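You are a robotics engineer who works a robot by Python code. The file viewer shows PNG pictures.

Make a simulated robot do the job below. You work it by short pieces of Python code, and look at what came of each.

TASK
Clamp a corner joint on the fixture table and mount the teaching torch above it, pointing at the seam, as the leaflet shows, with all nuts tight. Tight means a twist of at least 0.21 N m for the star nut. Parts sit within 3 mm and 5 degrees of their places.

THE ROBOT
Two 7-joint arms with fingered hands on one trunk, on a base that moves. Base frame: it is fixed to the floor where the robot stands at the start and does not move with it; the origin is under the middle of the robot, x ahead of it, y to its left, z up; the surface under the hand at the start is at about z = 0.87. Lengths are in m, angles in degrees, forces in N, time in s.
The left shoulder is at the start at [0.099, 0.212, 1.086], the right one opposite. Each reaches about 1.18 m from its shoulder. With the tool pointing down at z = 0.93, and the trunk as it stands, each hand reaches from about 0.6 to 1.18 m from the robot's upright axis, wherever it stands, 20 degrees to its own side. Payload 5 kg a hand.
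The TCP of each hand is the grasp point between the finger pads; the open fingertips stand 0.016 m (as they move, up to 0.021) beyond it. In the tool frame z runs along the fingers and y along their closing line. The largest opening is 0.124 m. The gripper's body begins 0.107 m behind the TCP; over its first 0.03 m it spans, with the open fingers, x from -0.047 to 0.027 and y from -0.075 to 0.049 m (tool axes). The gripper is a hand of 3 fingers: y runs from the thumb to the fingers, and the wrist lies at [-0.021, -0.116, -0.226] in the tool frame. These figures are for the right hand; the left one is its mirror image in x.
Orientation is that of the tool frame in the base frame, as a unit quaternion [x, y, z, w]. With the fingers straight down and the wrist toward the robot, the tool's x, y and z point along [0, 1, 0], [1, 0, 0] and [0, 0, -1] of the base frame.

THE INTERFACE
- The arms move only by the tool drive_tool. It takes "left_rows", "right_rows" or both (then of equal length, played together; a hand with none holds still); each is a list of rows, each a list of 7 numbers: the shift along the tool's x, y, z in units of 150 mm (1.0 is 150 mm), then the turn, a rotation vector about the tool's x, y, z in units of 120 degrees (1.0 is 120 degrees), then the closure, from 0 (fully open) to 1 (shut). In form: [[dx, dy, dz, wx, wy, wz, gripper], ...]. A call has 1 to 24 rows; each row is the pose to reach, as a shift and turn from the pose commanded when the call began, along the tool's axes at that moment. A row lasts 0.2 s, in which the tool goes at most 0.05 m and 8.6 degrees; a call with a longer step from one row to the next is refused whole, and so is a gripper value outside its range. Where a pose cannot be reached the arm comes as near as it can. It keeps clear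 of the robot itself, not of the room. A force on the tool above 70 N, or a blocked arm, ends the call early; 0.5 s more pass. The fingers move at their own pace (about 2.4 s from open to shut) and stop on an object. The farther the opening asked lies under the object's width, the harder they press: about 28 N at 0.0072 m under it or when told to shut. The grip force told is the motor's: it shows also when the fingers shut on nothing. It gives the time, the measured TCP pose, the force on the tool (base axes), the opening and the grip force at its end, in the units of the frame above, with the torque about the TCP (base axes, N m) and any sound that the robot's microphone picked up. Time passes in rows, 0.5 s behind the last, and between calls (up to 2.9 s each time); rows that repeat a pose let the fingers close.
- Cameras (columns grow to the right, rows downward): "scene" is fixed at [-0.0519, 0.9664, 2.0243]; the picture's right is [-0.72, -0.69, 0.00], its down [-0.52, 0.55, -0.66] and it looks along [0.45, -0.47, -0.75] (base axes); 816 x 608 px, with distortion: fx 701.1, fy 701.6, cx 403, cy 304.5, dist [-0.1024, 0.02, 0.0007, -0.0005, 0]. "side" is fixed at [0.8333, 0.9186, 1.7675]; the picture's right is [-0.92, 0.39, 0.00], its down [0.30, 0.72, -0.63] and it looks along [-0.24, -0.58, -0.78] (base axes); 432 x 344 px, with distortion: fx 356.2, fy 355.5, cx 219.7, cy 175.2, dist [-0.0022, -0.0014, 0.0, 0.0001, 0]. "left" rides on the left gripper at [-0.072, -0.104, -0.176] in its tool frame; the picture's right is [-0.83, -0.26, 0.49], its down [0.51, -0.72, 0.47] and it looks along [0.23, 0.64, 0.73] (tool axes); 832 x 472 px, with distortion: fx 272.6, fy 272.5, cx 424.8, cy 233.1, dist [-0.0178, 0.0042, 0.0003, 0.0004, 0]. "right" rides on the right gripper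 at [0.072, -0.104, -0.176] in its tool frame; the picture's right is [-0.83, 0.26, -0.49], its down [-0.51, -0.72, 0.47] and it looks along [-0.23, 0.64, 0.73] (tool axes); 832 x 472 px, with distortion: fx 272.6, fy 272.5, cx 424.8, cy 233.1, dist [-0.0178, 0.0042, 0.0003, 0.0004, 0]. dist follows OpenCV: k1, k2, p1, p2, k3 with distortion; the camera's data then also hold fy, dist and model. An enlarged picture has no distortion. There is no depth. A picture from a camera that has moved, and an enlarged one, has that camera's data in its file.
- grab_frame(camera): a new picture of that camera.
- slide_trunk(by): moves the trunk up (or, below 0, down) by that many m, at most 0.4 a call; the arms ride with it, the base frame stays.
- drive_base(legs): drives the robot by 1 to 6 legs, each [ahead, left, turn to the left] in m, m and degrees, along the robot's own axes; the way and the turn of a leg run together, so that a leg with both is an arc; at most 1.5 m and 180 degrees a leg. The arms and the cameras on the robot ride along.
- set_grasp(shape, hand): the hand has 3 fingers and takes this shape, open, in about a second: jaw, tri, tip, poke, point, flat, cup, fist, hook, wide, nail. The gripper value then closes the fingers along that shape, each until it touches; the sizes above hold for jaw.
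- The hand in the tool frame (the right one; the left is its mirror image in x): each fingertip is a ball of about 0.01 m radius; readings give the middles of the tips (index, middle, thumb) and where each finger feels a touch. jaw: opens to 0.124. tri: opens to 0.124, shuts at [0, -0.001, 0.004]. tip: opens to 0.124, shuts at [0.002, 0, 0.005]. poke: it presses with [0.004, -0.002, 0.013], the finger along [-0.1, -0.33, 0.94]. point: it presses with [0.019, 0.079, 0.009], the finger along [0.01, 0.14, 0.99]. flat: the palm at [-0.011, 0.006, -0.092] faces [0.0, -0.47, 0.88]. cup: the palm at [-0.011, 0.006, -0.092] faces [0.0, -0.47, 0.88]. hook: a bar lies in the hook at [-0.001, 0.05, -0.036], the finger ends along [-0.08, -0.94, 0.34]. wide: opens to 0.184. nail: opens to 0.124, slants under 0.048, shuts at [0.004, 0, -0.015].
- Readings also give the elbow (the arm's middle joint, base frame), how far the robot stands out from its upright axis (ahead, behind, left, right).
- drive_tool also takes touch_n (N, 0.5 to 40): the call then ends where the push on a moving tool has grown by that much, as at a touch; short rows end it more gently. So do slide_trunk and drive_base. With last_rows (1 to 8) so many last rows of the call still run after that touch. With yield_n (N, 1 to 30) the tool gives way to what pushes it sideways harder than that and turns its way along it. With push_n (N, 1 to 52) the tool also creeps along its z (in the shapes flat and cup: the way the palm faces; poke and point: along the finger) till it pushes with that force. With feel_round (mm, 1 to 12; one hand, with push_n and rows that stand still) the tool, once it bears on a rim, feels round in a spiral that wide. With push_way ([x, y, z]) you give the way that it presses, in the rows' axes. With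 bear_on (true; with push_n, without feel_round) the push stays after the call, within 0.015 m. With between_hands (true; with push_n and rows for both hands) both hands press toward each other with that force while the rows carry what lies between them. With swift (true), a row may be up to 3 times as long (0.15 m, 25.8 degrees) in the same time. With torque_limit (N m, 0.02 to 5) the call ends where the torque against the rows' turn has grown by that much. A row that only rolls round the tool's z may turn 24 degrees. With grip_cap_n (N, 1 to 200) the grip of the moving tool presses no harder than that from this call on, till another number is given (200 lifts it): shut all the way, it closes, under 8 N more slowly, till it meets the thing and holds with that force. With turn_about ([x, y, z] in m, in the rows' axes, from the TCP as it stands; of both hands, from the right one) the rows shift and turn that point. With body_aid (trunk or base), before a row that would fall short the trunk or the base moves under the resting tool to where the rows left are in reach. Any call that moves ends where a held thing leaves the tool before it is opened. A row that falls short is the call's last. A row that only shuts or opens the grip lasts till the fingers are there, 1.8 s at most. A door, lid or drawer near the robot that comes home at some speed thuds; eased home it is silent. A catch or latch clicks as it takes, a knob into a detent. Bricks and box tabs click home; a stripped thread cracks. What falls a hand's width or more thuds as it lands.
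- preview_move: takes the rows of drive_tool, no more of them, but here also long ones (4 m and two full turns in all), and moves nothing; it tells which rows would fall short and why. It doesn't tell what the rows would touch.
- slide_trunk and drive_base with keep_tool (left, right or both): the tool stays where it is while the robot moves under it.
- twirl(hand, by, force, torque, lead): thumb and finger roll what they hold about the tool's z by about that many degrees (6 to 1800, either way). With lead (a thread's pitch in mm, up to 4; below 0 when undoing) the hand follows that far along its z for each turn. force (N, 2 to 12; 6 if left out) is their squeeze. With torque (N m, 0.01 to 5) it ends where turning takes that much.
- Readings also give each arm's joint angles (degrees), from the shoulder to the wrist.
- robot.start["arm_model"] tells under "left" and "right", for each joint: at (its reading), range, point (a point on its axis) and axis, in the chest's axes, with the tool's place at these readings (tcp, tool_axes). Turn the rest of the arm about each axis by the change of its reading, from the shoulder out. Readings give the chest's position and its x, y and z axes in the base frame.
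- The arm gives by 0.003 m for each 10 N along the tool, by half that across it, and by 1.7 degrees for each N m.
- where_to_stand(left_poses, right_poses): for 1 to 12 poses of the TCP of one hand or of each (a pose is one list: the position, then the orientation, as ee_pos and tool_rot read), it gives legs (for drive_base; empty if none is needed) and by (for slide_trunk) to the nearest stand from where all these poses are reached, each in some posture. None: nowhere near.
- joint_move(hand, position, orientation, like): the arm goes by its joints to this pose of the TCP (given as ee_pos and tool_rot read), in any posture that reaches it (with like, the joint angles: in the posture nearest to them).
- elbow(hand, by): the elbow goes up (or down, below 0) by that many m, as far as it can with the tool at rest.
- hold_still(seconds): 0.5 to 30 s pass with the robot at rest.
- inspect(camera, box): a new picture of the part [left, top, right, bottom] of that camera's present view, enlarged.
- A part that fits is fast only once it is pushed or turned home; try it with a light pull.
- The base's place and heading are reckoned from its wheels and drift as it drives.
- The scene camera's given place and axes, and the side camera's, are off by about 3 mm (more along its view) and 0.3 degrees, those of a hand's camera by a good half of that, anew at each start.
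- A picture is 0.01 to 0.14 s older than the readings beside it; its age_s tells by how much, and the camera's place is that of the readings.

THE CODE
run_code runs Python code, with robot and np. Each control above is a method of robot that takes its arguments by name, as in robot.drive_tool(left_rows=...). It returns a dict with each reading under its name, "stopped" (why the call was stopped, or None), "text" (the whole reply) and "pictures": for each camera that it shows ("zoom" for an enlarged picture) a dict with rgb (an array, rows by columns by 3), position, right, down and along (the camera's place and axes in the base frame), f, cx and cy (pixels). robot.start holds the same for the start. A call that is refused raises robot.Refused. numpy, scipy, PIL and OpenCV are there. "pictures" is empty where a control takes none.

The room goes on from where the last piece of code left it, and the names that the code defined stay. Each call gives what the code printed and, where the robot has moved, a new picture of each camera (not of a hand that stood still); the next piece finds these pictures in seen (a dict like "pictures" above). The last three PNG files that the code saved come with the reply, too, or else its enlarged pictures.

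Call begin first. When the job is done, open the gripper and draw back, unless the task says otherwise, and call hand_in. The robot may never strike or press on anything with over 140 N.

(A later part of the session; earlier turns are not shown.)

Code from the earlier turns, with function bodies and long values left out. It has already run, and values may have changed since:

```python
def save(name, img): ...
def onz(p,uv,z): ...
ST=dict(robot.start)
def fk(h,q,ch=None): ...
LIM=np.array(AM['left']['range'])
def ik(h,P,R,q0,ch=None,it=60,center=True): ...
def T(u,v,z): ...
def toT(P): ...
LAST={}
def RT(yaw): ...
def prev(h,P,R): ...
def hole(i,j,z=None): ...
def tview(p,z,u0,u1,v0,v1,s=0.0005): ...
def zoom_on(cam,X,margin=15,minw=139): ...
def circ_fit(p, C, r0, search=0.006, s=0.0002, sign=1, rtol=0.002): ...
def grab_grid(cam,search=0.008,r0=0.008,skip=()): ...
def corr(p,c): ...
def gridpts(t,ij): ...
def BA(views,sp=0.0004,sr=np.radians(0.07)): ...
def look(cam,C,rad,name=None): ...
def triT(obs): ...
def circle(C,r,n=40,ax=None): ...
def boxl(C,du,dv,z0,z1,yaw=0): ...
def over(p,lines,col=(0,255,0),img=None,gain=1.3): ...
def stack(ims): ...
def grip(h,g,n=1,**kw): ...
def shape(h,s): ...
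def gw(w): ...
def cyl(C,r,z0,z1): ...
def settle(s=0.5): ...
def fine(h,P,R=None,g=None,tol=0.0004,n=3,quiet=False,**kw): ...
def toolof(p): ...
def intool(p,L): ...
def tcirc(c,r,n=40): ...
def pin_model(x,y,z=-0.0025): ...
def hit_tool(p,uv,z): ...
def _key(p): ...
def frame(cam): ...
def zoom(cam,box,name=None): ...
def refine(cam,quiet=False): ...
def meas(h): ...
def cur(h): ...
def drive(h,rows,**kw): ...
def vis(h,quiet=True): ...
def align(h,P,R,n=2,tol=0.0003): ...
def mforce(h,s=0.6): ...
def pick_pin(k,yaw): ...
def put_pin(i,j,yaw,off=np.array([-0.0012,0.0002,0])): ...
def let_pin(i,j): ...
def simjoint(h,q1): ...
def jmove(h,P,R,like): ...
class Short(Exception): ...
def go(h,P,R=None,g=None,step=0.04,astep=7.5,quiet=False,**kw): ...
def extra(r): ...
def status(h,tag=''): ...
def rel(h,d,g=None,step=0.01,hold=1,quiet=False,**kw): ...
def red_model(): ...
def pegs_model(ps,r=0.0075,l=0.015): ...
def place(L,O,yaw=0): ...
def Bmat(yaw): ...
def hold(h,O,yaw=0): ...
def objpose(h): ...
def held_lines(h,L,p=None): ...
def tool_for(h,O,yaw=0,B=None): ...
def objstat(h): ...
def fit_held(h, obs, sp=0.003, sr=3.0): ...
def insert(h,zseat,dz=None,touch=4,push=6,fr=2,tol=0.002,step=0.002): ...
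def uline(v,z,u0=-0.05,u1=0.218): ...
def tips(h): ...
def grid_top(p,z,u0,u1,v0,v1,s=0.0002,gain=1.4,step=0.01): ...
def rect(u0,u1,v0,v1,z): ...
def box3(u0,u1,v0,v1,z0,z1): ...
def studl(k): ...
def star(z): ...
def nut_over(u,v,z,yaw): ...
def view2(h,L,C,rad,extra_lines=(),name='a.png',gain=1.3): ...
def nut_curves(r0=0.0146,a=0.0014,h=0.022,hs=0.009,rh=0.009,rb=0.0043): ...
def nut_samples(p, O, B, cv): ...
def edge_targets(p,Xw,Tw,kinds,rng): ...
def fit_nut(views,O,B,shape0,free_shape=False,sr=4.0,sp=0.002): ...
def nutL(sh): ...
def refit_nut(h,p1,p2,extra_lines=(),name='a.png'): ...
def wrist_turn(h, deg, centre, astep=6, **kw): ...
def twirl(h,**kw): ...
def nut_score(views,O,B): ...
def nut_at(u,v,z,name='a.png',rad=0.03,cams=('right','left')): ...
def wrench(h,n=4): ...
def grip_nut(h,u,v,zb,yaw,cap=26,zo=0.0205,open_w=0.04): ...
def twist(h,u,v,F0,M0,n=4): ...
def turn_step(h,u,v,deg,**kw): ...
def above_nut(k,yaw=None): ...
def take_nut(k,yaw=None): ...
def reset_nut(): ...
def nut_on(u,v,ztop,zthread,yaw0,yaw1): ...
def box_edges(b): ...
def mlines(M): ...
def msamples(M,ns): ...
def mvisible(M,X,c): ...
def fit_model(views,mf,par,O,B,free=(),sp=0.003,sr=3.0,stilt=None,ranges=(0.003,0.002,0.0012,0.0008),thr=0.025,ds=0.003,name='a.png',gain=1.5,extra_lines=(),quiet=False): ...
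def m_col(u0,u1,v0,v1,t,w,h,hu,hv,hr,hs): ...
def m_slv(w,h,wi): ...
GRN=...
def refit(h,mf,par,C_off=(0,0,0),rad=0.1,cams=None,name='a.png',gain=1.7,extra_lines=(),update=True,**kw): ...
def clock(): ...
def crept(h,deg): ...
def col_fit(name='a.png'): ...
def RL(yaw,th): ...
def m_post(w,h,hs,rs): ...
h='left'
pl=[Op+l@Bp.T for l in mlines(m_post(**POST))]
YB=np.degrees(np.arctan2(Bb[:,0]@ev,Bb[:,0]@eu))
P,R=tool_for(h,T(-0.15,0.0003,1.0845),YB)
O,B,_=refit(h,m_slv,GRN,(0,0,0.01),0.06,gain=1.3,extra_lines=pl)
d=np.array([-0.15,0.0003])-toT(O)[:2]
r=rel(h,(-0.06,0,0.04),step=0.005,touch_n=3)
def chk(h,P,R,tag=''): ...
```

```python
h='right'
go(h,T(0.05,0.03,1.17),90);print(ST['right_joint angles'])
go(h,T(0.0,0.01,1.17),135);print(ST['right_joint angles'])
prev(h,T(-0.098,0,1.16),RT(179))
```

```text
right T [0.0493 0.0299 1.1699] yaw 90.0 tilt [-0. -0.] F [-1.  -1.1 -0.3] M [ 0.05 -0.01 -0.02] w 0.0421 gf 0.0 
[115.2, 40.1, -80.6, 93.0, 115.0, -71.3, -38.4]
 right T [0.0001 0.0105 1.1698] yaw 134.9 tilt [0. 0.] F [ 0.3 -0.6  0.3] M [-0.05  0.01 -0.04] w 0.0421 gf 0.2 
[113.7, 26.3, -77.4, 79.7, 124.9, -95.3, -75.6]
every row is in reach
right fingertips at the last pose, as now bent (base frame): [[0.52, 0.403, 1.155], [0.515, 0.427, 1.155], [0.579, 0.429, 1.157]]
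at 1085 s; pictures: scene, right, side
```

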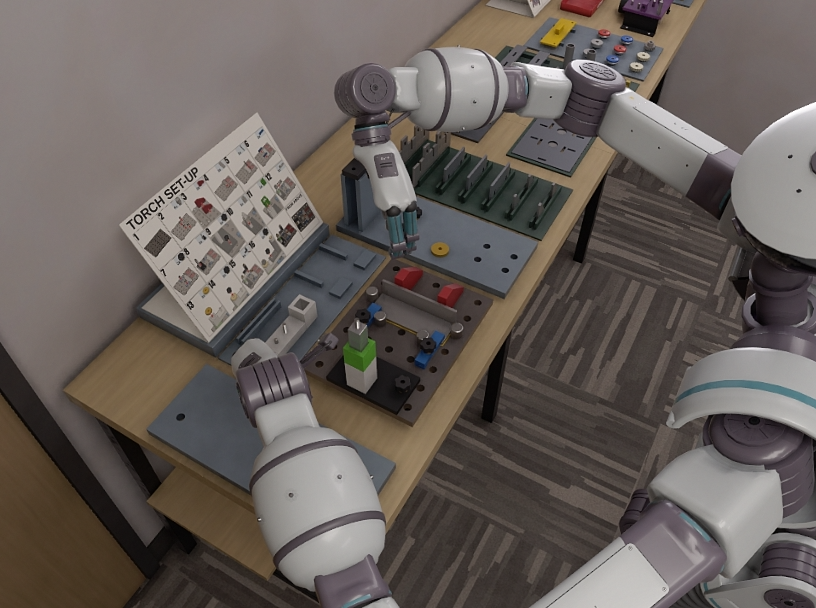

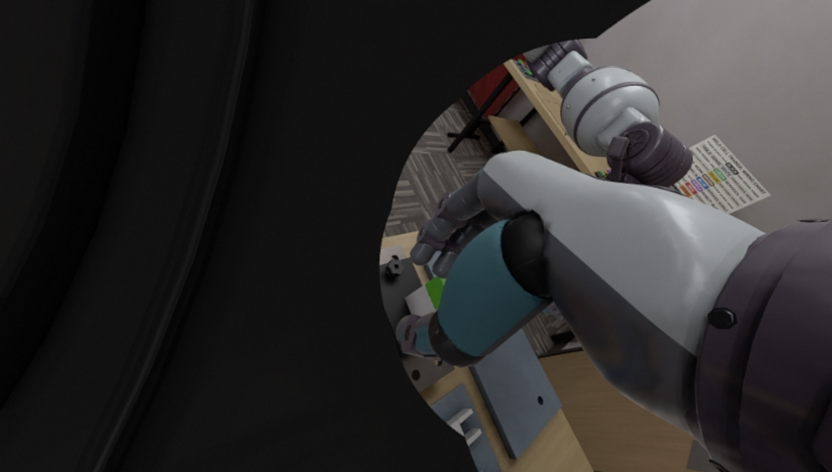

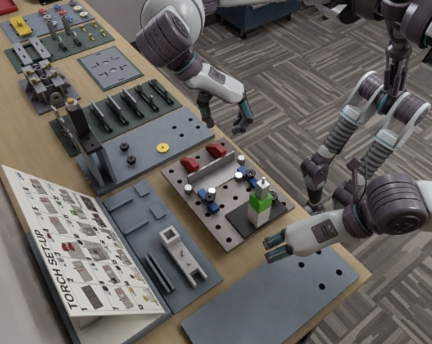

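```python
def camclr(h,q):
    P,R,pts,axs=fk(h,np.array(q,float));c=P+R@np.array([0.072 if h=='right' else -0.072,-0.104,-0.176])
    w=pts[5];a=axs[4]*np.sign(axs[4]@(pts[3]-w));d=c-w;s=d@a
    return round(s,3),round(np.linalg.norm(d-s*a),3)
print('now',camclr('right',ST['right_joint angles']))
go(h,T(0.05,0.03,1.15),80);print(camclr('right',ST['right_joint angles']))
def chk(h,P,R,tag=''):
    if np.isscalar(R):R=RT(R)
    q,e,m,pts=ik(h,P,R,ST[h+'_joint angles'])
    print(tag,h,np.round(toT(P),3),'err %.4f margin %.0f'%(e,m),np.round(q),'elbow',np.round(toT(pts[3]),2),'cam',camclr(h,q))
for P in (T(0.35,0.0,0.89),T(0.31,-0.04,0.89),T(0.35,0,0.95)):
    for y in(90,100,110,120,-60,-70,-80):chk('right',P,RT(y),'rt %d'%y)
for y in(-90,-80):chk('left',T(0.31,-0.04,0.89),RT(y),'rt %d'%y)
```

```text
now (np.float64(0.099), np.float64(0.038))
 right T [0.0497 0.0298 1.1508] yaw 79.9 tilt [0.1 0. ] F [ 0.2 -0.7  0. ] M [-0.01  0.03 -0.02] w 0.0421 gf 0.0 
(np.float64(0.036), np.float64(0.1))
rt 90 right [0.35 0.   0.89] err 0.0000 margin 43 [ 81.  61. -66.  87. 111. -72. -74.] elbow [ 0.61 -0.4   1.16] cam (np.float64(0.076), np.float64(0.074))
rt 100 right [0.35 0.   0.89] err 0.0000 margin 36 [ 83.  59. -67.  84. 112. -79. -82.] elbow [ 0.6  -0.38  1.16] cam (np.float64(0.084), np.float64(0.065))
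rt 110 right [0.35 0.   0.89] err 0.0000 margin 31 [ 86.  56. -70.  81. 113. -84. -91.] elbow [ 0.59 -0.36  1.16] cam (np.float64(0.088), np.float64(0.06))
rt 120 right [0.35 0.   0.89] err 0.0000 margin 26 [ 89.  54. -74.  79. 114. -89. -99.] elbow [ 0.58 -0.34  1.17] cam (np.float64(0.088), np.float64(0.059))
rt -60 right [0.35 0.   0.89] err 0.0000 margin 19 [ 96.  58. -90. 112.  43. -96. 116.] elbow [ 0.59 -0.35  1.2 ] cam (np.float64(-0.087), np.float64(0.061))
rt -70 right [0.35 0.   0.89] err 0.0000 margin 14 [  99.   55.  -93.  109.   47. -101.  125.] elbow [ 0.58 -0.34  1.21] cam (np.float64(-0.078), np.float64(0.072))
rt -80 right [0.35 0.   0.89] err 0.0000 margin 11 [ 102.   53.  -97.  107.   53. -104.  135.] elbow [ 0.57 -0.32  1.22] cam (np.float64(-0.068), np.float64(0.082))
rt 90 right [ 0.31 -0.04  0.89] err 0.0000 margin 47 [ 81.  63. -68.  97. 109. -67. -68.] elbow [ 0.62 -0.41  1.17] cam (np.float64(0.069), np.float64(0.081))
rt 100 right [ 0.31 -0.04  0.89] err 0.0000 margin 41 [ 82.  61. -68.  94. 111. -74. -77.] elbow [ 0.61 -0.4   1.16] cam (np.float64(0.079), np.float64(0.071))
rt 110 right [ 0.31 -0.04  0.89] err 0.0000 margin 35 [ 84.  59. -70.  91. 112. -80. -85.] elbow [ 0.6  -0.38  1.16] cam (np.float64(0.085), np.float64(0.064))
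rt 120 right [ 0.31 -0.04  0.89] err 0.0000 margin 30 [ 87.  57. -73.  89. 113. -85. -93.] elbow [ 0.59 -0.36  1.17] cam (np.float64(0.088), np.float64(0.06))
rt -60 right [ 0.31 -0.04  0.89] err 0.0000 margin 15 [  97.   57.  -93.  118.   43. -100.  123.] elbow [ 0.59 -0.35  1.2 ] cam (np.float64(-0.08), np.float64(0.07))
rt -70 right [ 0.31 -0.04  0.89] err 0.0000 margin 11 [ 100.   54.  -96.  116.   49. -104.  132.] elbow [ 0.58 -0.33  1.21] cam (np.float64(-0.069), np.float64(0.081))
rt -80 right [ 0.31 -0.04  0.89] err 0.0000 margin 9 [ 103.   52. -100.  113.   55. -106.  142.] elbow [ 0.56 -0.31  1.23] cam (np.float64(-0.057), np.float64(0.089))
rt 90 right [0.35 0.   0.95] err 0.0000 margin 40 [ 86.  62. -66.  90. 113. -75. -70.] elbow [ 0.62 -0.4   1.19] cam (np.float64(0.08), np.float64(0.07))
rt 100 right [0.35 0.   0.95] err 0.0000 margin 34 [ 88.  60. -68.  86. 114. -81. -79.] elbow [ 0.61 -0.38  1.19] cam (np.float64(0.087), np.float64(0.06))
rt 110 right [0.35 0.   0.95] err 0.0000 margin 28 [ 91.  58. -71.  83. 116. -87. -88.] elbow [ 0.6  -0.36  1.19] cam (np.float64(0.091), np.float64(0.054))
rt 120 right [0.35 0.   0.95] err 0.0000 margin 23 [ 94.  56. -75.  81. 117. -92. -96.] elbow [ 0.59 -0.34  1.2 ] cam (np.float64(0.092), np.float64(0.053))
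rt -60 right [0.35 0.   0.95] err 0.0000 margin 16 [104.  59. -93. 114.  48. -99. 115.] elbow [ 0.6  -0.35  1.24] cam (np.float64(-0.085), np.float64(0.064))
rt -70 right [0.35 0.   0.95] err 0.0000 margin 13 [ 108.   56.  -97.  112.   53. -102.  125.] elbow [ 0.59 -0.33  1.25] cam (np.float64(-0.076), np.float64(0.074))
rt -80 right [0.35 0.   0.95] err 0.0000 margin 10 [ 111.   54. -101.  109.   59. -105.  135.] elbow [ 0.57 -0.32  1.27] cam (np.float64(-0.066), np.float64(0.083))
rt -90 left [ 0.31 -0.04  0.89] err 0.0000 margin 27 [ 89.   4. -78.  80.  77. -60. -20.] elbow [-0.22 -0.18  1.09] cam (np.float64(0.021), np.float64(0.104))
rt -80 left [ 0.31 -0.04  0.89] err 0.0000 margin 29 [ 88.   6. -79.  84.  68. -58.  -6.] elbow [-0.23 -0.18  1.09] cam (np.float64(0.0), np.float64(0.106))
at 1087 s; pictures: scene, right, side
```

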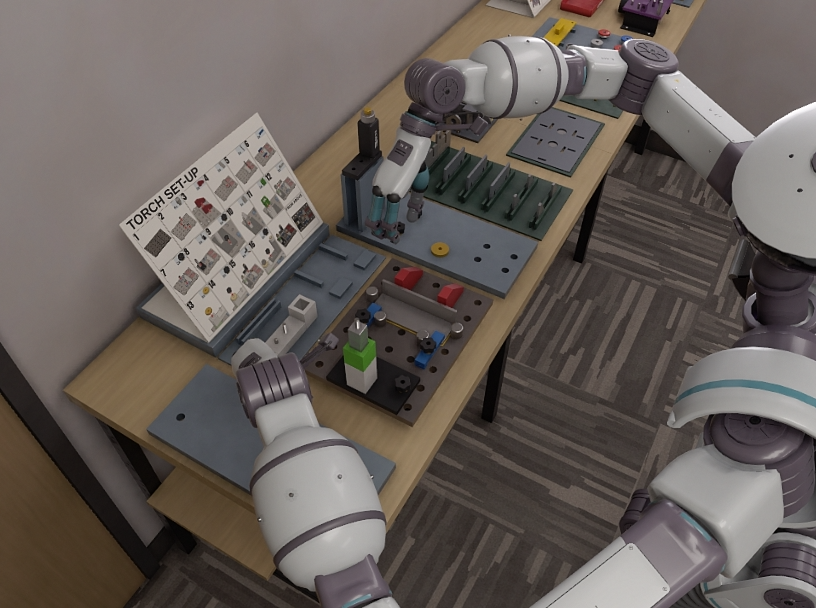

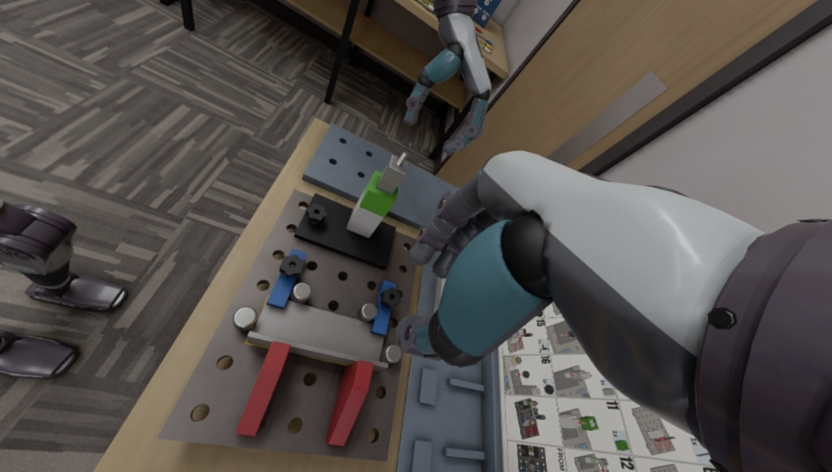

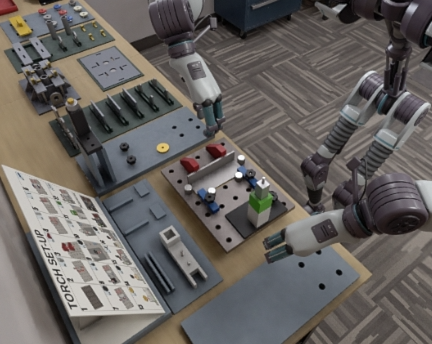

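```python
go(h,T(0.40,-0.02,1.06),10)
vis(h);p=frame(h)
save('a.png',grid_top(p,0.8692,0.2,0.5,-0.16,0.24,s=0.0005,gain=1.8,step=0.02))
p=look('scene',T(0.38,0,0.88),0.15);save('b.png',grid_top(p,0.8692,0.2,0.54,-0.16,0.24,s=0.0005,gain=1.5,step=0.02))
prev(h,T(0.355,-0.02,0.885),RT(-70))
```

```text
right T [ 0.3998 -0.0195  1.0597] yaw 10.0 tilt [-0.1  0. ] F [-0.3 -0.5 -0.1] M [ 0.    0.01 -0.04] w 0.0421 gf 0.1 
every row is in reach
right fingertips at the last pose, as now bent (base frame): [[0.663, -0.043, 0.88], [0.643, -0.056, 0.88], [0.618, 0.003, 0.881]]
at 1090 s; pictures: scene, right, side, a.png, b.png
```

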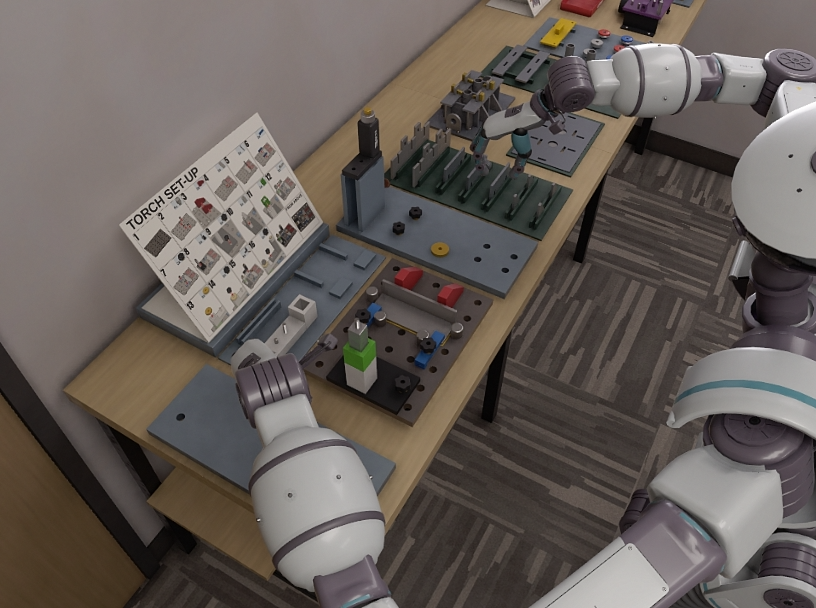

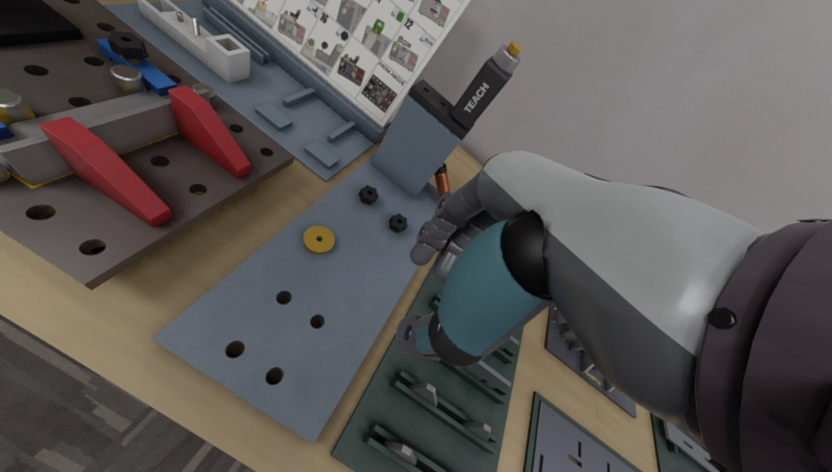

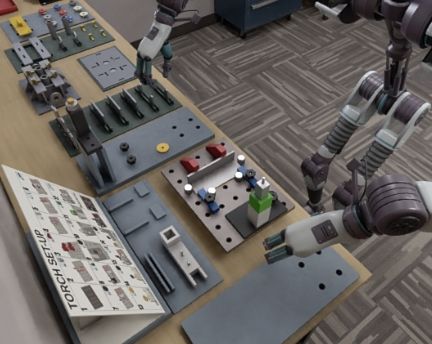

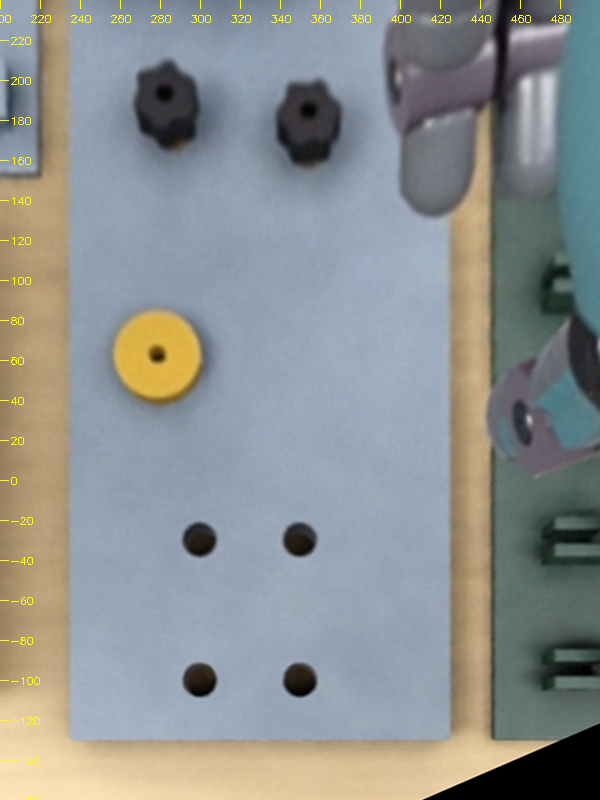

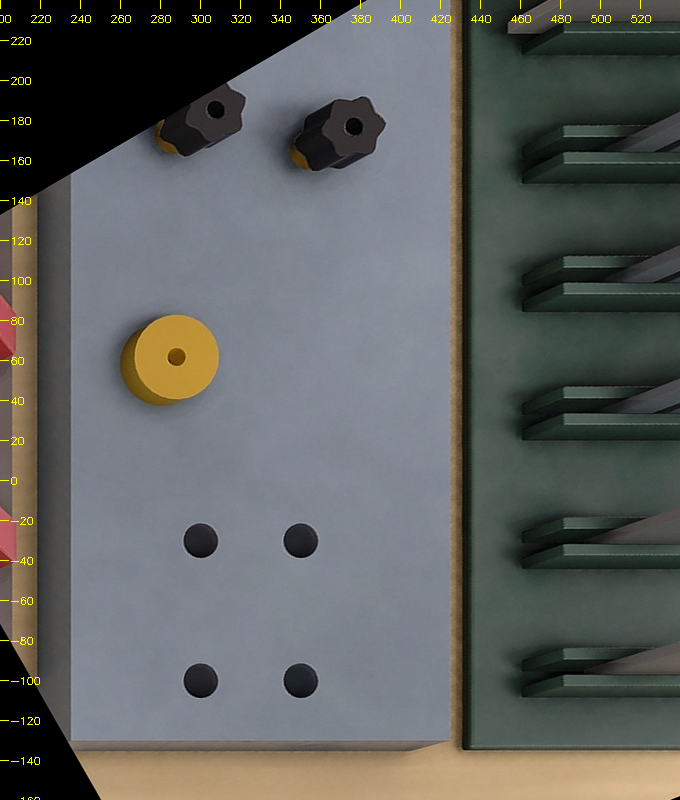

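```python
go(h,T(0.36,-0.015,0.96),-70);print(ST['right_joint angles'],toT(np.array(ST['right_elbow'])))
go(h,T(0.36,-0.015,0.92),-70,step=0.01);print(ST['right_joint angles'])
vis(h);status(h)
go(h,T(0.34,0.0,1.04),0)
go(h,T(0.04,0.17,1.04),5);print(ST['right_joint angles'],toT(np.array(ST['right_elbow'])))
go('left',T(-0.33,0.15,1.03),-25)
def m_arm(w,hs,hb,lb,lf,wf,wi,su,sh,pu,ph):
    # origin: socket axis at the underside, +x toward the fork
    return dict(boxes=[(-w,w,-w,w,0,hs),(w,lb,-w,w,0,hb),(lb,lf,wf,w,0,hb),(lb,lf,-w,-wf,0,hb)],curves=box_edges((-wi,wi,-wi,wi,0,hs))[4:8]+[tcirc((su,0,sh),0.0035),tcirc((pu,0,ph),0.0035)],mag=1)
ARM=dict(w=0.0209,hs=0.05,hb=0.024,lb=0.117,lf=0.152,wf=0.012,wi=0.0128,su=0.063,sh=0.0516,pu=0.095,ph=0.035)
vis('left');vis('right');C=T(-0.105,0.221,0.88)
Oa,Ba,ARM=fit_model([look('right',C,0.07),look('left',C,0.07)],m_arm,ARM,T(-0.0392,0.221,0.8557),Bmat(180),free=list(ARM),stilt=0.2,gain=1.2)
```

```text
right T [ 0.3601 -0.0155  0.9596] yaw -69.9 tilt [0.  0.1] F [-0.6  0.1  0.4] M [ 0.03 -0.01  0.  ] w 0.0421 gf 0.0 
[104.9, 59.0, -93.3, 114.4, 51.6, -104.3, 123.9] [ 0.6017 -0.3513  1.2483]
 right T [ 0.36   -0.0151  0.9202] yaw -70.0 tilt [0. 0.] F [0.1 0.1 0.5] M [0.02 0.   0.03] w 0.0421 gf 0.1 
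[102.8, 58.3, -95.3, 113.2, 49.4, -101.6, 125.5]
refine: no holes
 right T [ 0.36   -0.0151  0.9202] yaw -70.0 tilt [0. 0.] F [0.1 0.1 0.5] M [0.02 0.   0.03] w 0.0421 gf 0.1 
 right T [0.34   0.0004 1.0405] yaw 0.1 tilt [-0.  0.] F [-0.6  1.   0.8] M [ 0.01 -0.01  0.03] w 0.0421 gf 0.1 
 right T [0.0405 0.1698 1.0393] yaw 4.9 tilt [ 0.1 -0.1] F [-0.4 -0.  -0.2] M [ 0.01 -0.01 -0.02] w 0.0421 gf 0.1 
[112.5, 31.8, -92.7, 91.0, 58.1, -67.3, 61.4] [ 0.4307 -0.1997  1.2838]
 left T [-0.3297  0.1499  1.0298] yaw -25.0 tilt [-0.1 -0.1] F [ 0.1 -0.3 -0.4] M [0.02 0.06 0.04] w 0.0623 gf 0.0 
fit [-0.0392  0.2215  0.8554] yaw 179.94 lean [-0.11 -0.39] n [374, 350] med mm 0.07 {'w': np.float64(0.0209), 'hs': np.float64(0.0501), 'hb': np.float64(0.0232), 'lb': np.float64(0.1167), 'lf': np.float64(0.1516), 'wf': np.float64(0.0135), 'wi': np.float64(0.0127), 'su': np.float64(0.0627), 'sh': np.float64(0.0507), 'pu': np.float64(0.0945), 'ph': np.float64(0.0356)}
at 1101 s; pictures: scene, right, left, side, a.png
```

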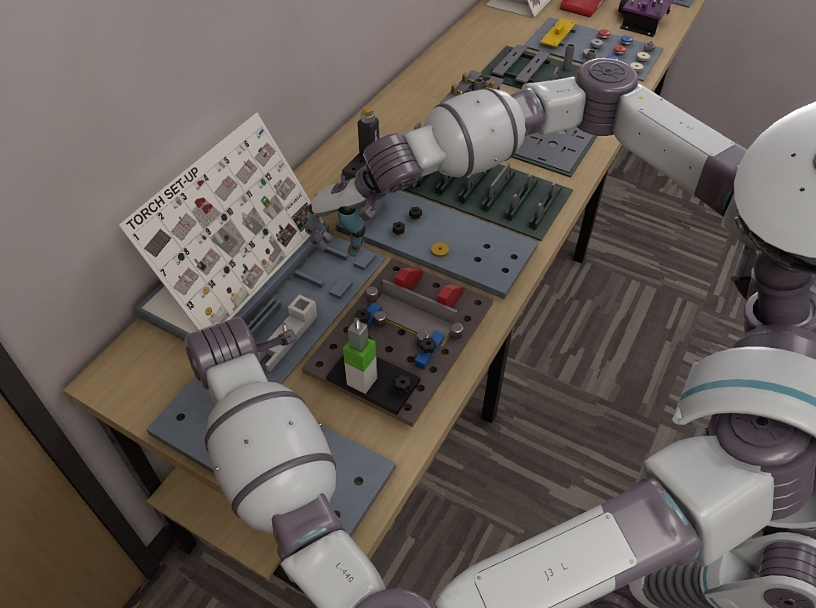

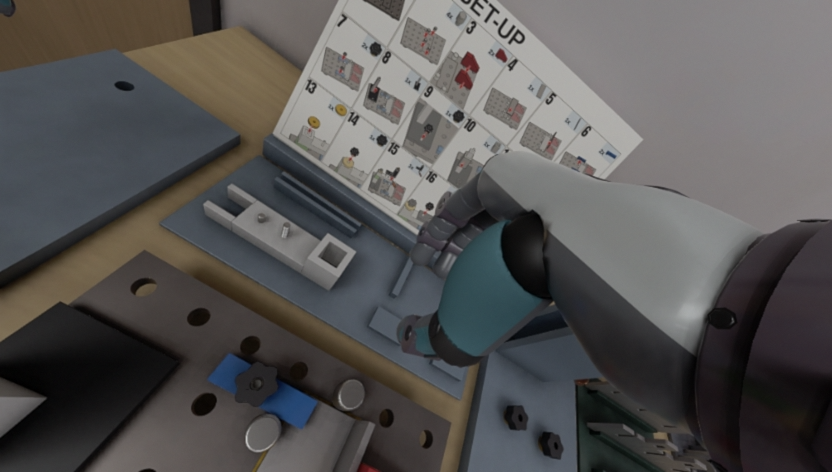

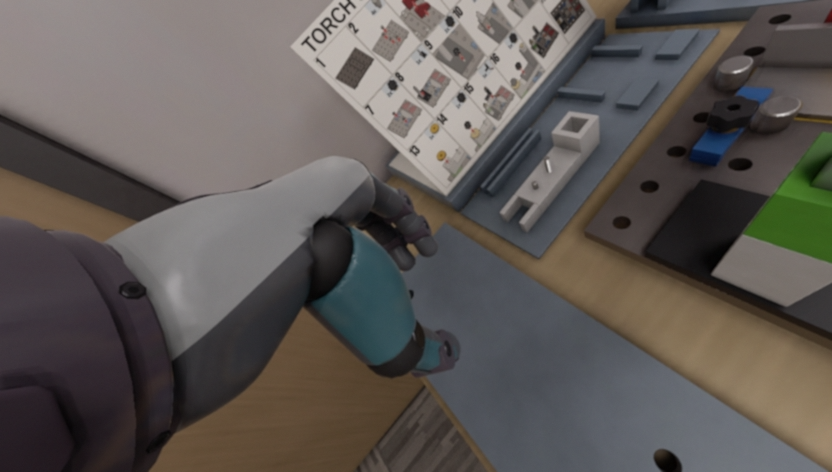

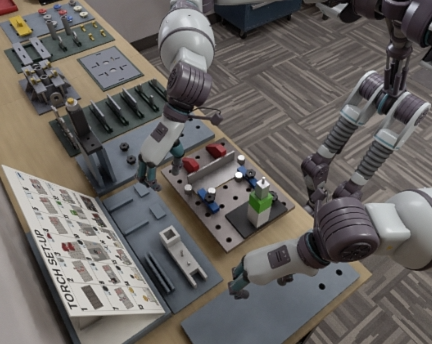

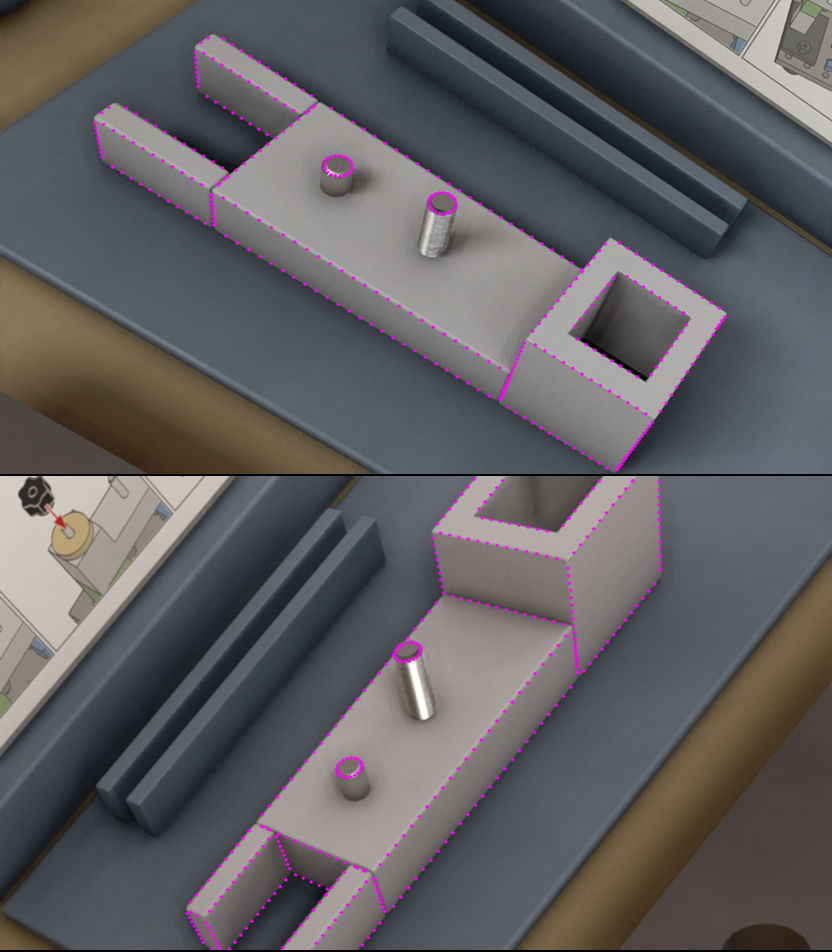

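```python
p=look('right',C,0.07)
print(toT(onz(p,np.array([[708,256.]]),0.8554)[0]),toT(onz(p,np.array([[387,47.]]),0.8554)[0]))
p2=look('left',C,0.07)
print(triT([(p,(388,19)),(p2,(142,806-476))]),triT([(p,(727,230)),(p2,(376,521-476))]))
shape(h,'tri')
go(h,T(-0.0896,0.222,0.96),0,g=gw(0.056));print(ST['right_joint angles'],toT(np.array(ST['right_elbow'])))
align(h,T(-0.0896,0.222,0.91),0)
P,R,pts,axs=fk(h,np.array(ST['right_joint angles'],float));print('wrist',toT(pts[5]),'elbow',toT(pts[3]))
p=look('left',T(-0.0896,0.24,0.885),0.06);save('a.png',over(p,[t[None] for t in tips(h)],gain=1.4))
```

```text
[-0.0349  0.2873  0.8554] [-0.1649  0.2863  0.8554]
(array([-0.1642,  0.2837,  0.8745]), array([0.1, 0.1])) (array([-0.0342,  0.2875,  0.8734]), array([1.5, 1.5]))
 right T [-0.09    0.2223  0.9603] yaw 0.0 tilt [-0.2  0. ] F [ 0.5  0.2 -0.3] M [-0.   -0.01  0.01] w 0.0554 gf 0.0 
[107.1, 13.6, -94.2, 71.8, 52.5, -65.5, 68.0] [ 0.2866 -0.1511  1.2424]
refine: no holes
refine: no holes
aligned right T [-0.0895  0.2221  0.91  ] yaw 0.0 tilt [0. 0.] F [0.3 0.2 0. ] M [-0.02  0.   -0.03] w 0.0554 gf 0.1 
wrist [-0.0677  0.1059  1.1357] elbow [ 0.281  -0.1556  1.2157]
at 1105 s; pictures: scene, right, side, a.png
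```

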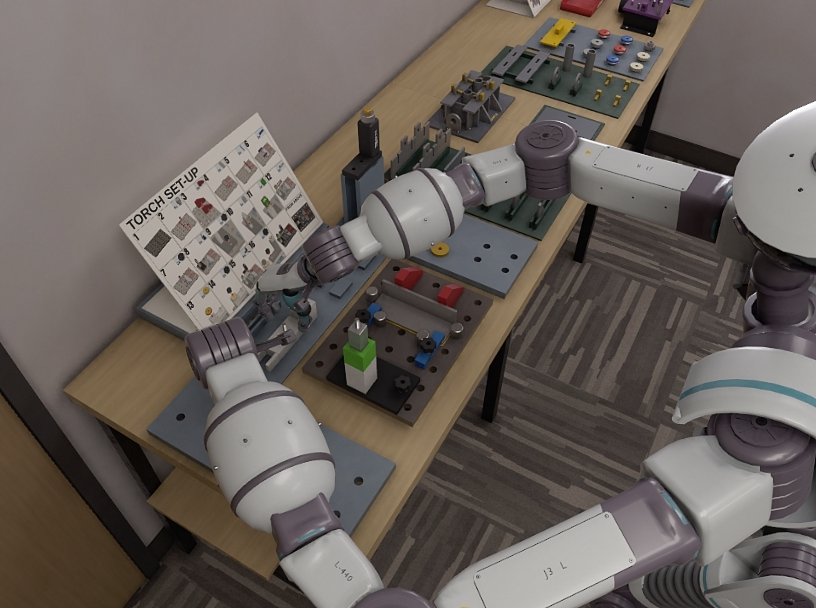

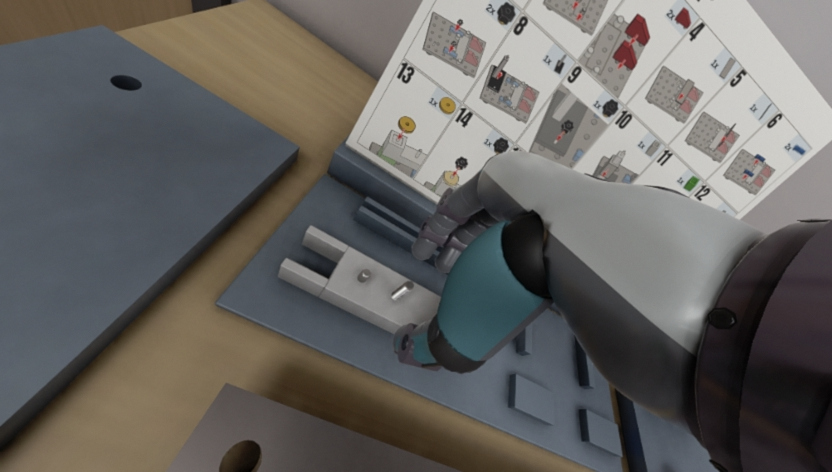

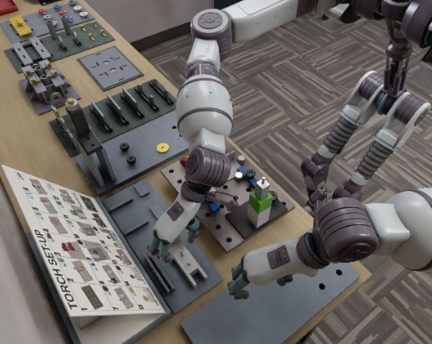

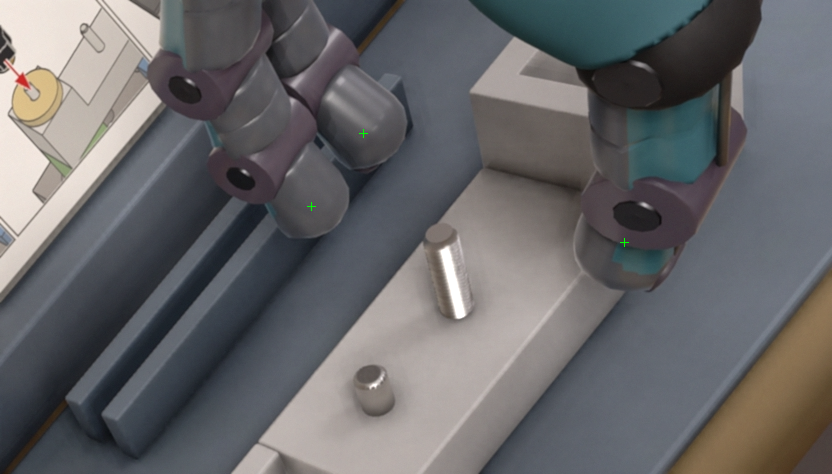

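```python
grip(h,gw(0.0515),2)
rel(h,(0,-0.0006,0),quiet=True)
r=rel(h,(0,0,0.8748-0.91),step=0.002,touch_n=3);print(r.get('right_touch'))
assert not r['stopped']
F0=mforce(h)
grip(h,1.0,4,grip_cap_n=30);status(h);print(ST['right_fingertips'],LAST['r'].get('right_touch'))
print(F0,mforce(h))
hold(h,Oa,180)
rel(h,(0,0,0.008),step=0.002);print(wrench(h,3))
_=refit(h,m_arm,ARM,(0.065,0,0.025),0.075,gain=1.2,ranges=(0.004,0.003,0.002,0.0012,0.0008))
```

```text
right T [-0.0894  0.2215  0.8749] yaw 0.0 tilt [0.  0.1] F [ 0.  -0.3  1.3] M [0. 0. 0.] w 0.0521 gf 0.2 
None
 right T [-0.0894  0.2215  0.8749] yaw 0.0 tilt [0.  0.1] F [ 0.4 -0.7 -0.7] M [-0.08 -0.    0.02] w 0.0355 gf 28.8 
[[0.0121, 0.0276, 0.0057], [-0.0119, 0.0279, 0.0055], [0.0012, -0.0277, 0.003]] [[0.0121, 0.0206, 0.0056], [-0.0119, 0.0217, 0.0037], [0.0008, -0.0214, 0.0032]]
[-0.2174 -0.2143 -0.03  ] [ 0.406  -0.8205  0.27  ]
 right T [-0.0894  0.2215  0.8829] yaw 0.0 tilt [0.  0.1] F [ 0.7 -0.7 -4.2] M [-0.    0.03  0.01] w 0.0356 gf 28.1 
(array([-0.0375, -0.1247, -4.3533]), array([ 0.0025, -0.0178,  0.0133]))
refine: no holes
fit [-0.0397  0.2225  0.8634] yaw -179.78 lean [ 0.04 -0.15] n [287, 279] med mm 0.23 {}
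at 1117 s; pictures: scene, right, side, a.png
```

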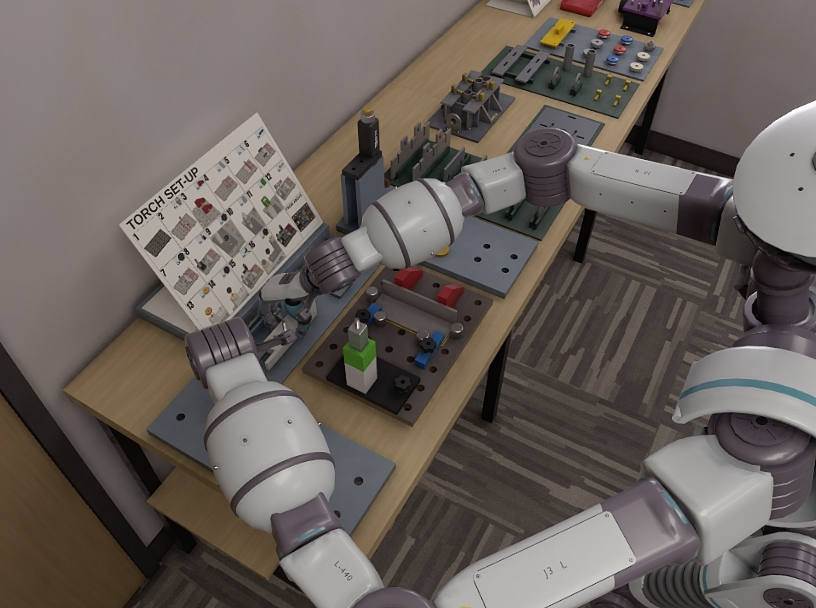

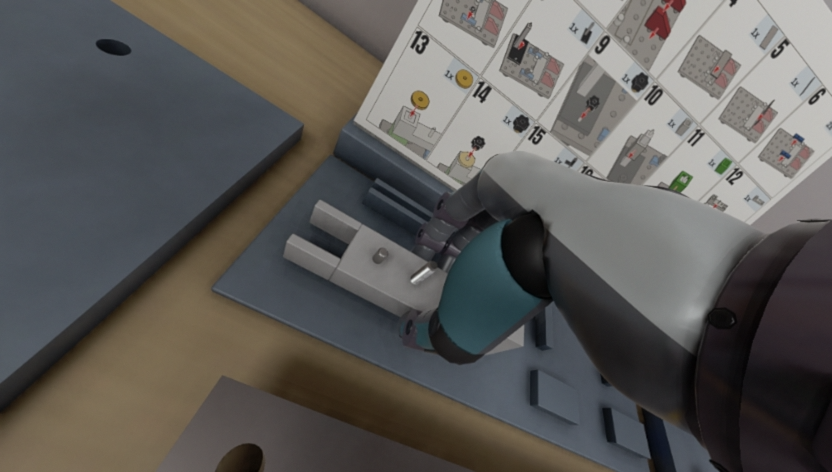

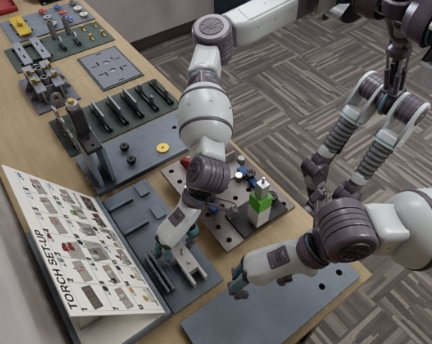

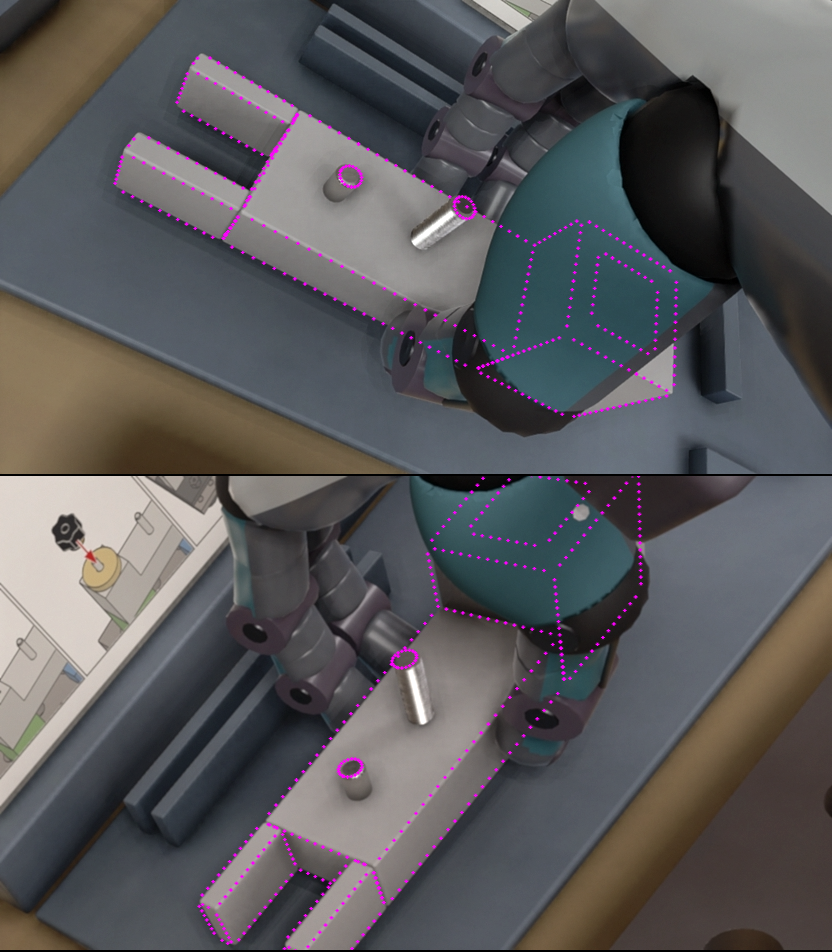

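```python
rel(h,(0,0,0.13),step=0.015)
go(h,T(0.05,0.15,1.02),5,step=0.025)
go(h,T(0.22,0.03,1.02),40,step=0.025,astep=5)
go(h,T(0.36,-0.015,0.97),85,step=0.025,astep=5);print(camclr(h,ST['right_joint angles']))
go(h,T(0.36,-0.015,0.905),110,step=0.015,astep=5);print(camclr(h,ST['right_joint angles']),ST['right_joint angles'])
go('left',T(-0.30,0.0,1.15),-45)
_=refit(h,m_arm,ARM,(0.065,0,0.025),[0.085,0.07],cams=['right','scene'],gain=1.2,ranges=(0.004,0.003,0.002,0.0012))
```

```text
right T [-0.0894  0.222   1.0125] yaw 0.0 tilt [0.  0.2] F [-0.7 -0.3 -4.4] M [-0.   -0.02  0.01] w 0.0342 gf 27.6 
 right T [0.0492 0.15   1.02  ] yaw 5.0 tilt [ 0.  -0.1] F [ 0.6  0.7 -3.8] M [ 0.   -0.02 -0.03] w 0.0342 gf 27.8 
 right T [0.2208 0.0298 1.0208] yaw 40.0 tilt [ 0. -0.] F [-0.3  0.2 -4. ] M [ 0.01 -0.03 -0.02] w 0.0341 gf 27.8 
 right T [ 0.3602 -0.015   0.9696] yaw 84.9 tilt [-0.1  0. ] F [ 0.6  0.4 -4.3] M [ 0.04  0.06 -0.03] w 0.0341 gf 28.3 
(np.float64(0.067), np.float64(0.082))
 right T [ 0.3598 -0.0155  0.9049] yaw 110.0 tilt [0.1 0.1] F [ 0.5 -0.2 -5.8] M [0.01 0.03 0.02] w 0.0341 gf 27.8 
(np.float64(0.08), np.float64(0.07)) [98.6, 60.3, -88.6, 84.3, 121.7, -78.0, -93.6]
 left T [-0.3005 -0.0002  1.1496] yaw -45.0 tilt [0.1 0.2] F [-0.4  0.2 -0.4] M [-0.02  0.    0.03] w 0.0623 gf 0.1 
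refine: few holes 2
fit [0.3443 0.0309 0.8838] yaw -69.80 lean [-1.26 -0.02] n [282, 385] med mm 0.16 {}
at 1130 s; pictures: scene, right, left, side, a.png
```

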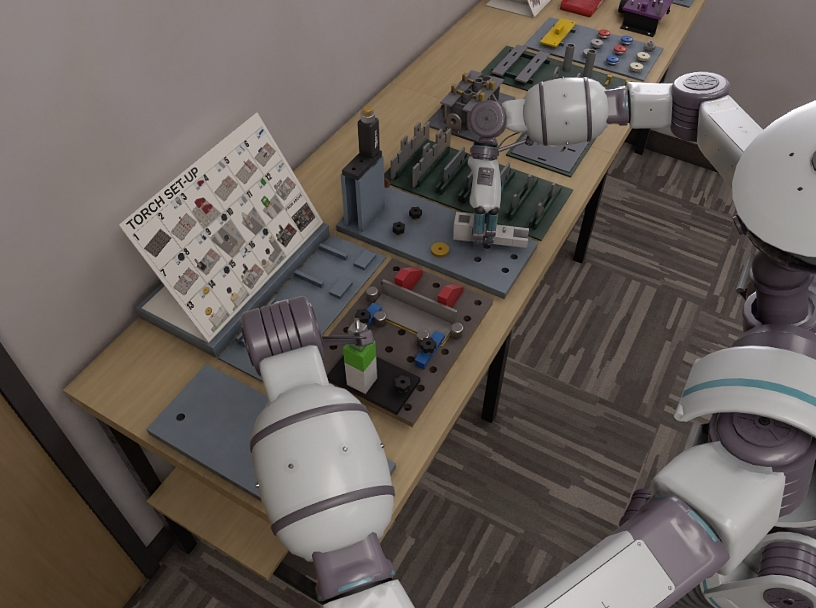

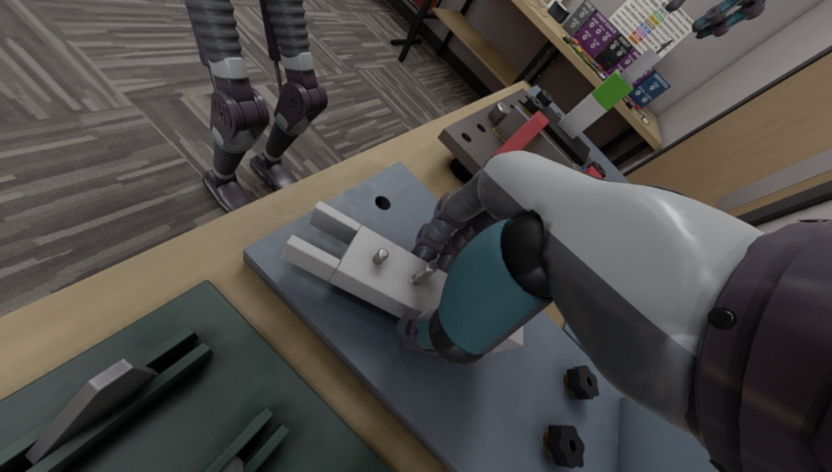

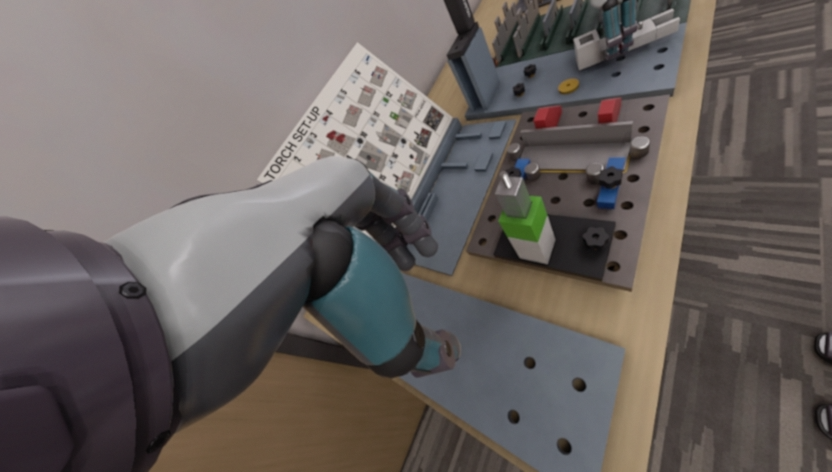

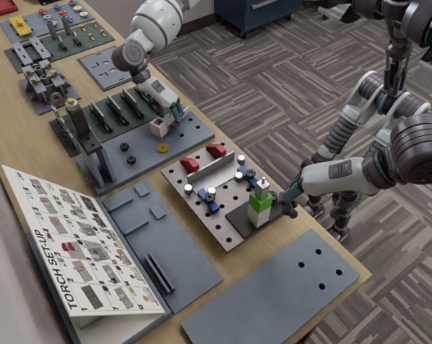

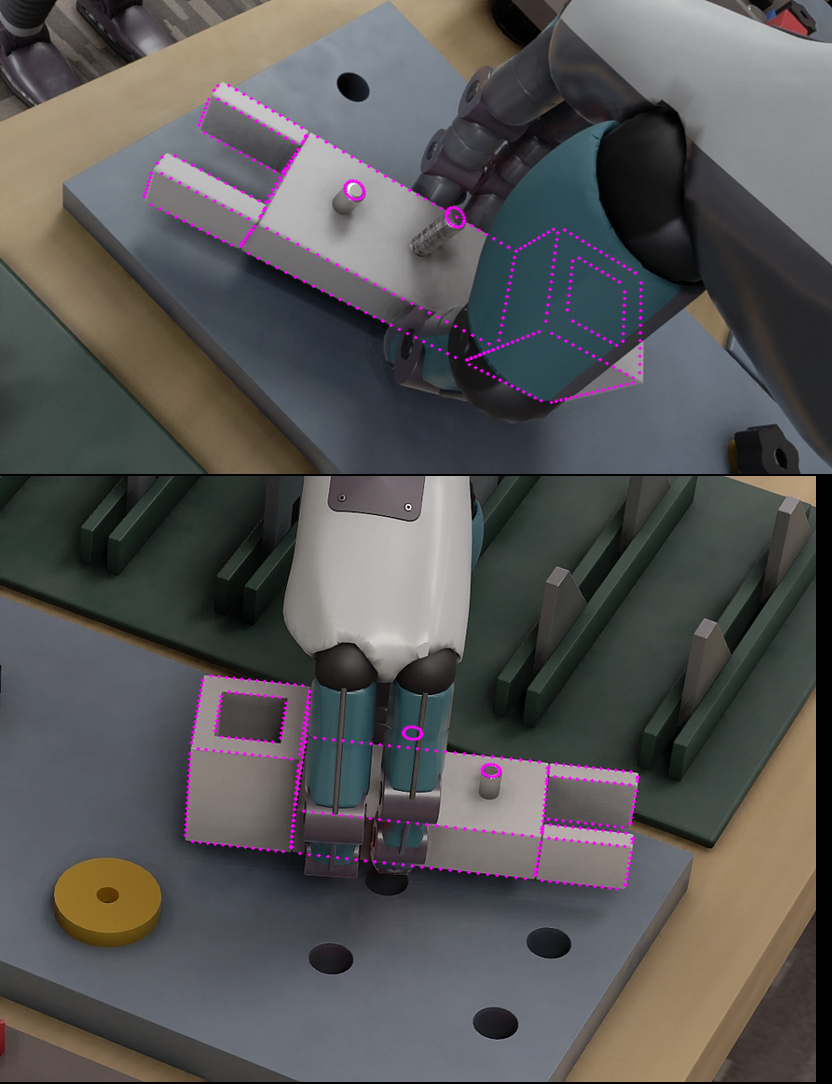

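```python
r=rel(h,(0,0,-0.018),step=0.001,touch_n=4.5);print(mforce(h))
grip(h,gw(0.056),3);status(h)
r=rel(h,(0,0,0.075),step=0.006,touch_n=3);assert not r['stopped']
go(h,T(0.36,-0.015,0.99),60);go(h,T(0.36,-0.015,0.99),0)
vis(h);O,B=T(0.3443,0.0309,0.8692),Bmat(-69.8);C=O+B@np.array([0.065,0,0.025])
Oa2,Ba2,_=fit_model([look('right',C,0.085),look('scene',C,0.07)],m_arm,ARM,O,B,stilt=0.2,gain=1.2,ranges=(0.004,0.003,0.002,0.0012))
```

```text
right T [ 0.3589 -0.0154  0.8898] yaw 109.9 tilt [-0.   0.2] F [ 0.8  0.6 -1.9] M [0.03 0.02 0.02] w 0.0344 gf 28.2 STOP: stopped in row 19 (right hand): the force on the tool changed by as much as was asked; the comm
[-0.2259  0.0864 -2.02  ]
 right T [ 0.3589 -0.0154  0.8898] yaw 109.9 tilt [-0.   0.2] F [-0.3 -0.2  0.3] M [0.01 0.01 0.  ] w 0.0560 gf 0.1 
 right T [ 0.3595 -0.0151  0.9647] yaw 109.9 tilt [0.  0.3] F [-0.8 -0.2 -0.8] M [ 0.01 -0.02  0.02] w 0.0560 gf 0.0 
 right T [ 0.3601 -0.0151  0.9895] yaw 60.0 tilt [ 0. -0.] F [-0.5  0.2  0. ] M [-0.   -0.02 -0.03] w 0.0560 gf 0.1 
 right T [ 0.3602 -0.0147  0.99  ] yaw -0.1 tilt [-0.2  0.1] F [-0.2 -0.3 -0.6] M [0.01 0.01 0.  ] w 0.0560 gf 0.0 
fit [0.3444 0.0306 0.8696] yaw -70.53 lean [-0.35 -0.04] n [347, 407] med mm 0.10 {}
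at 1145 s; pictures: scene, right, side, a.png
```

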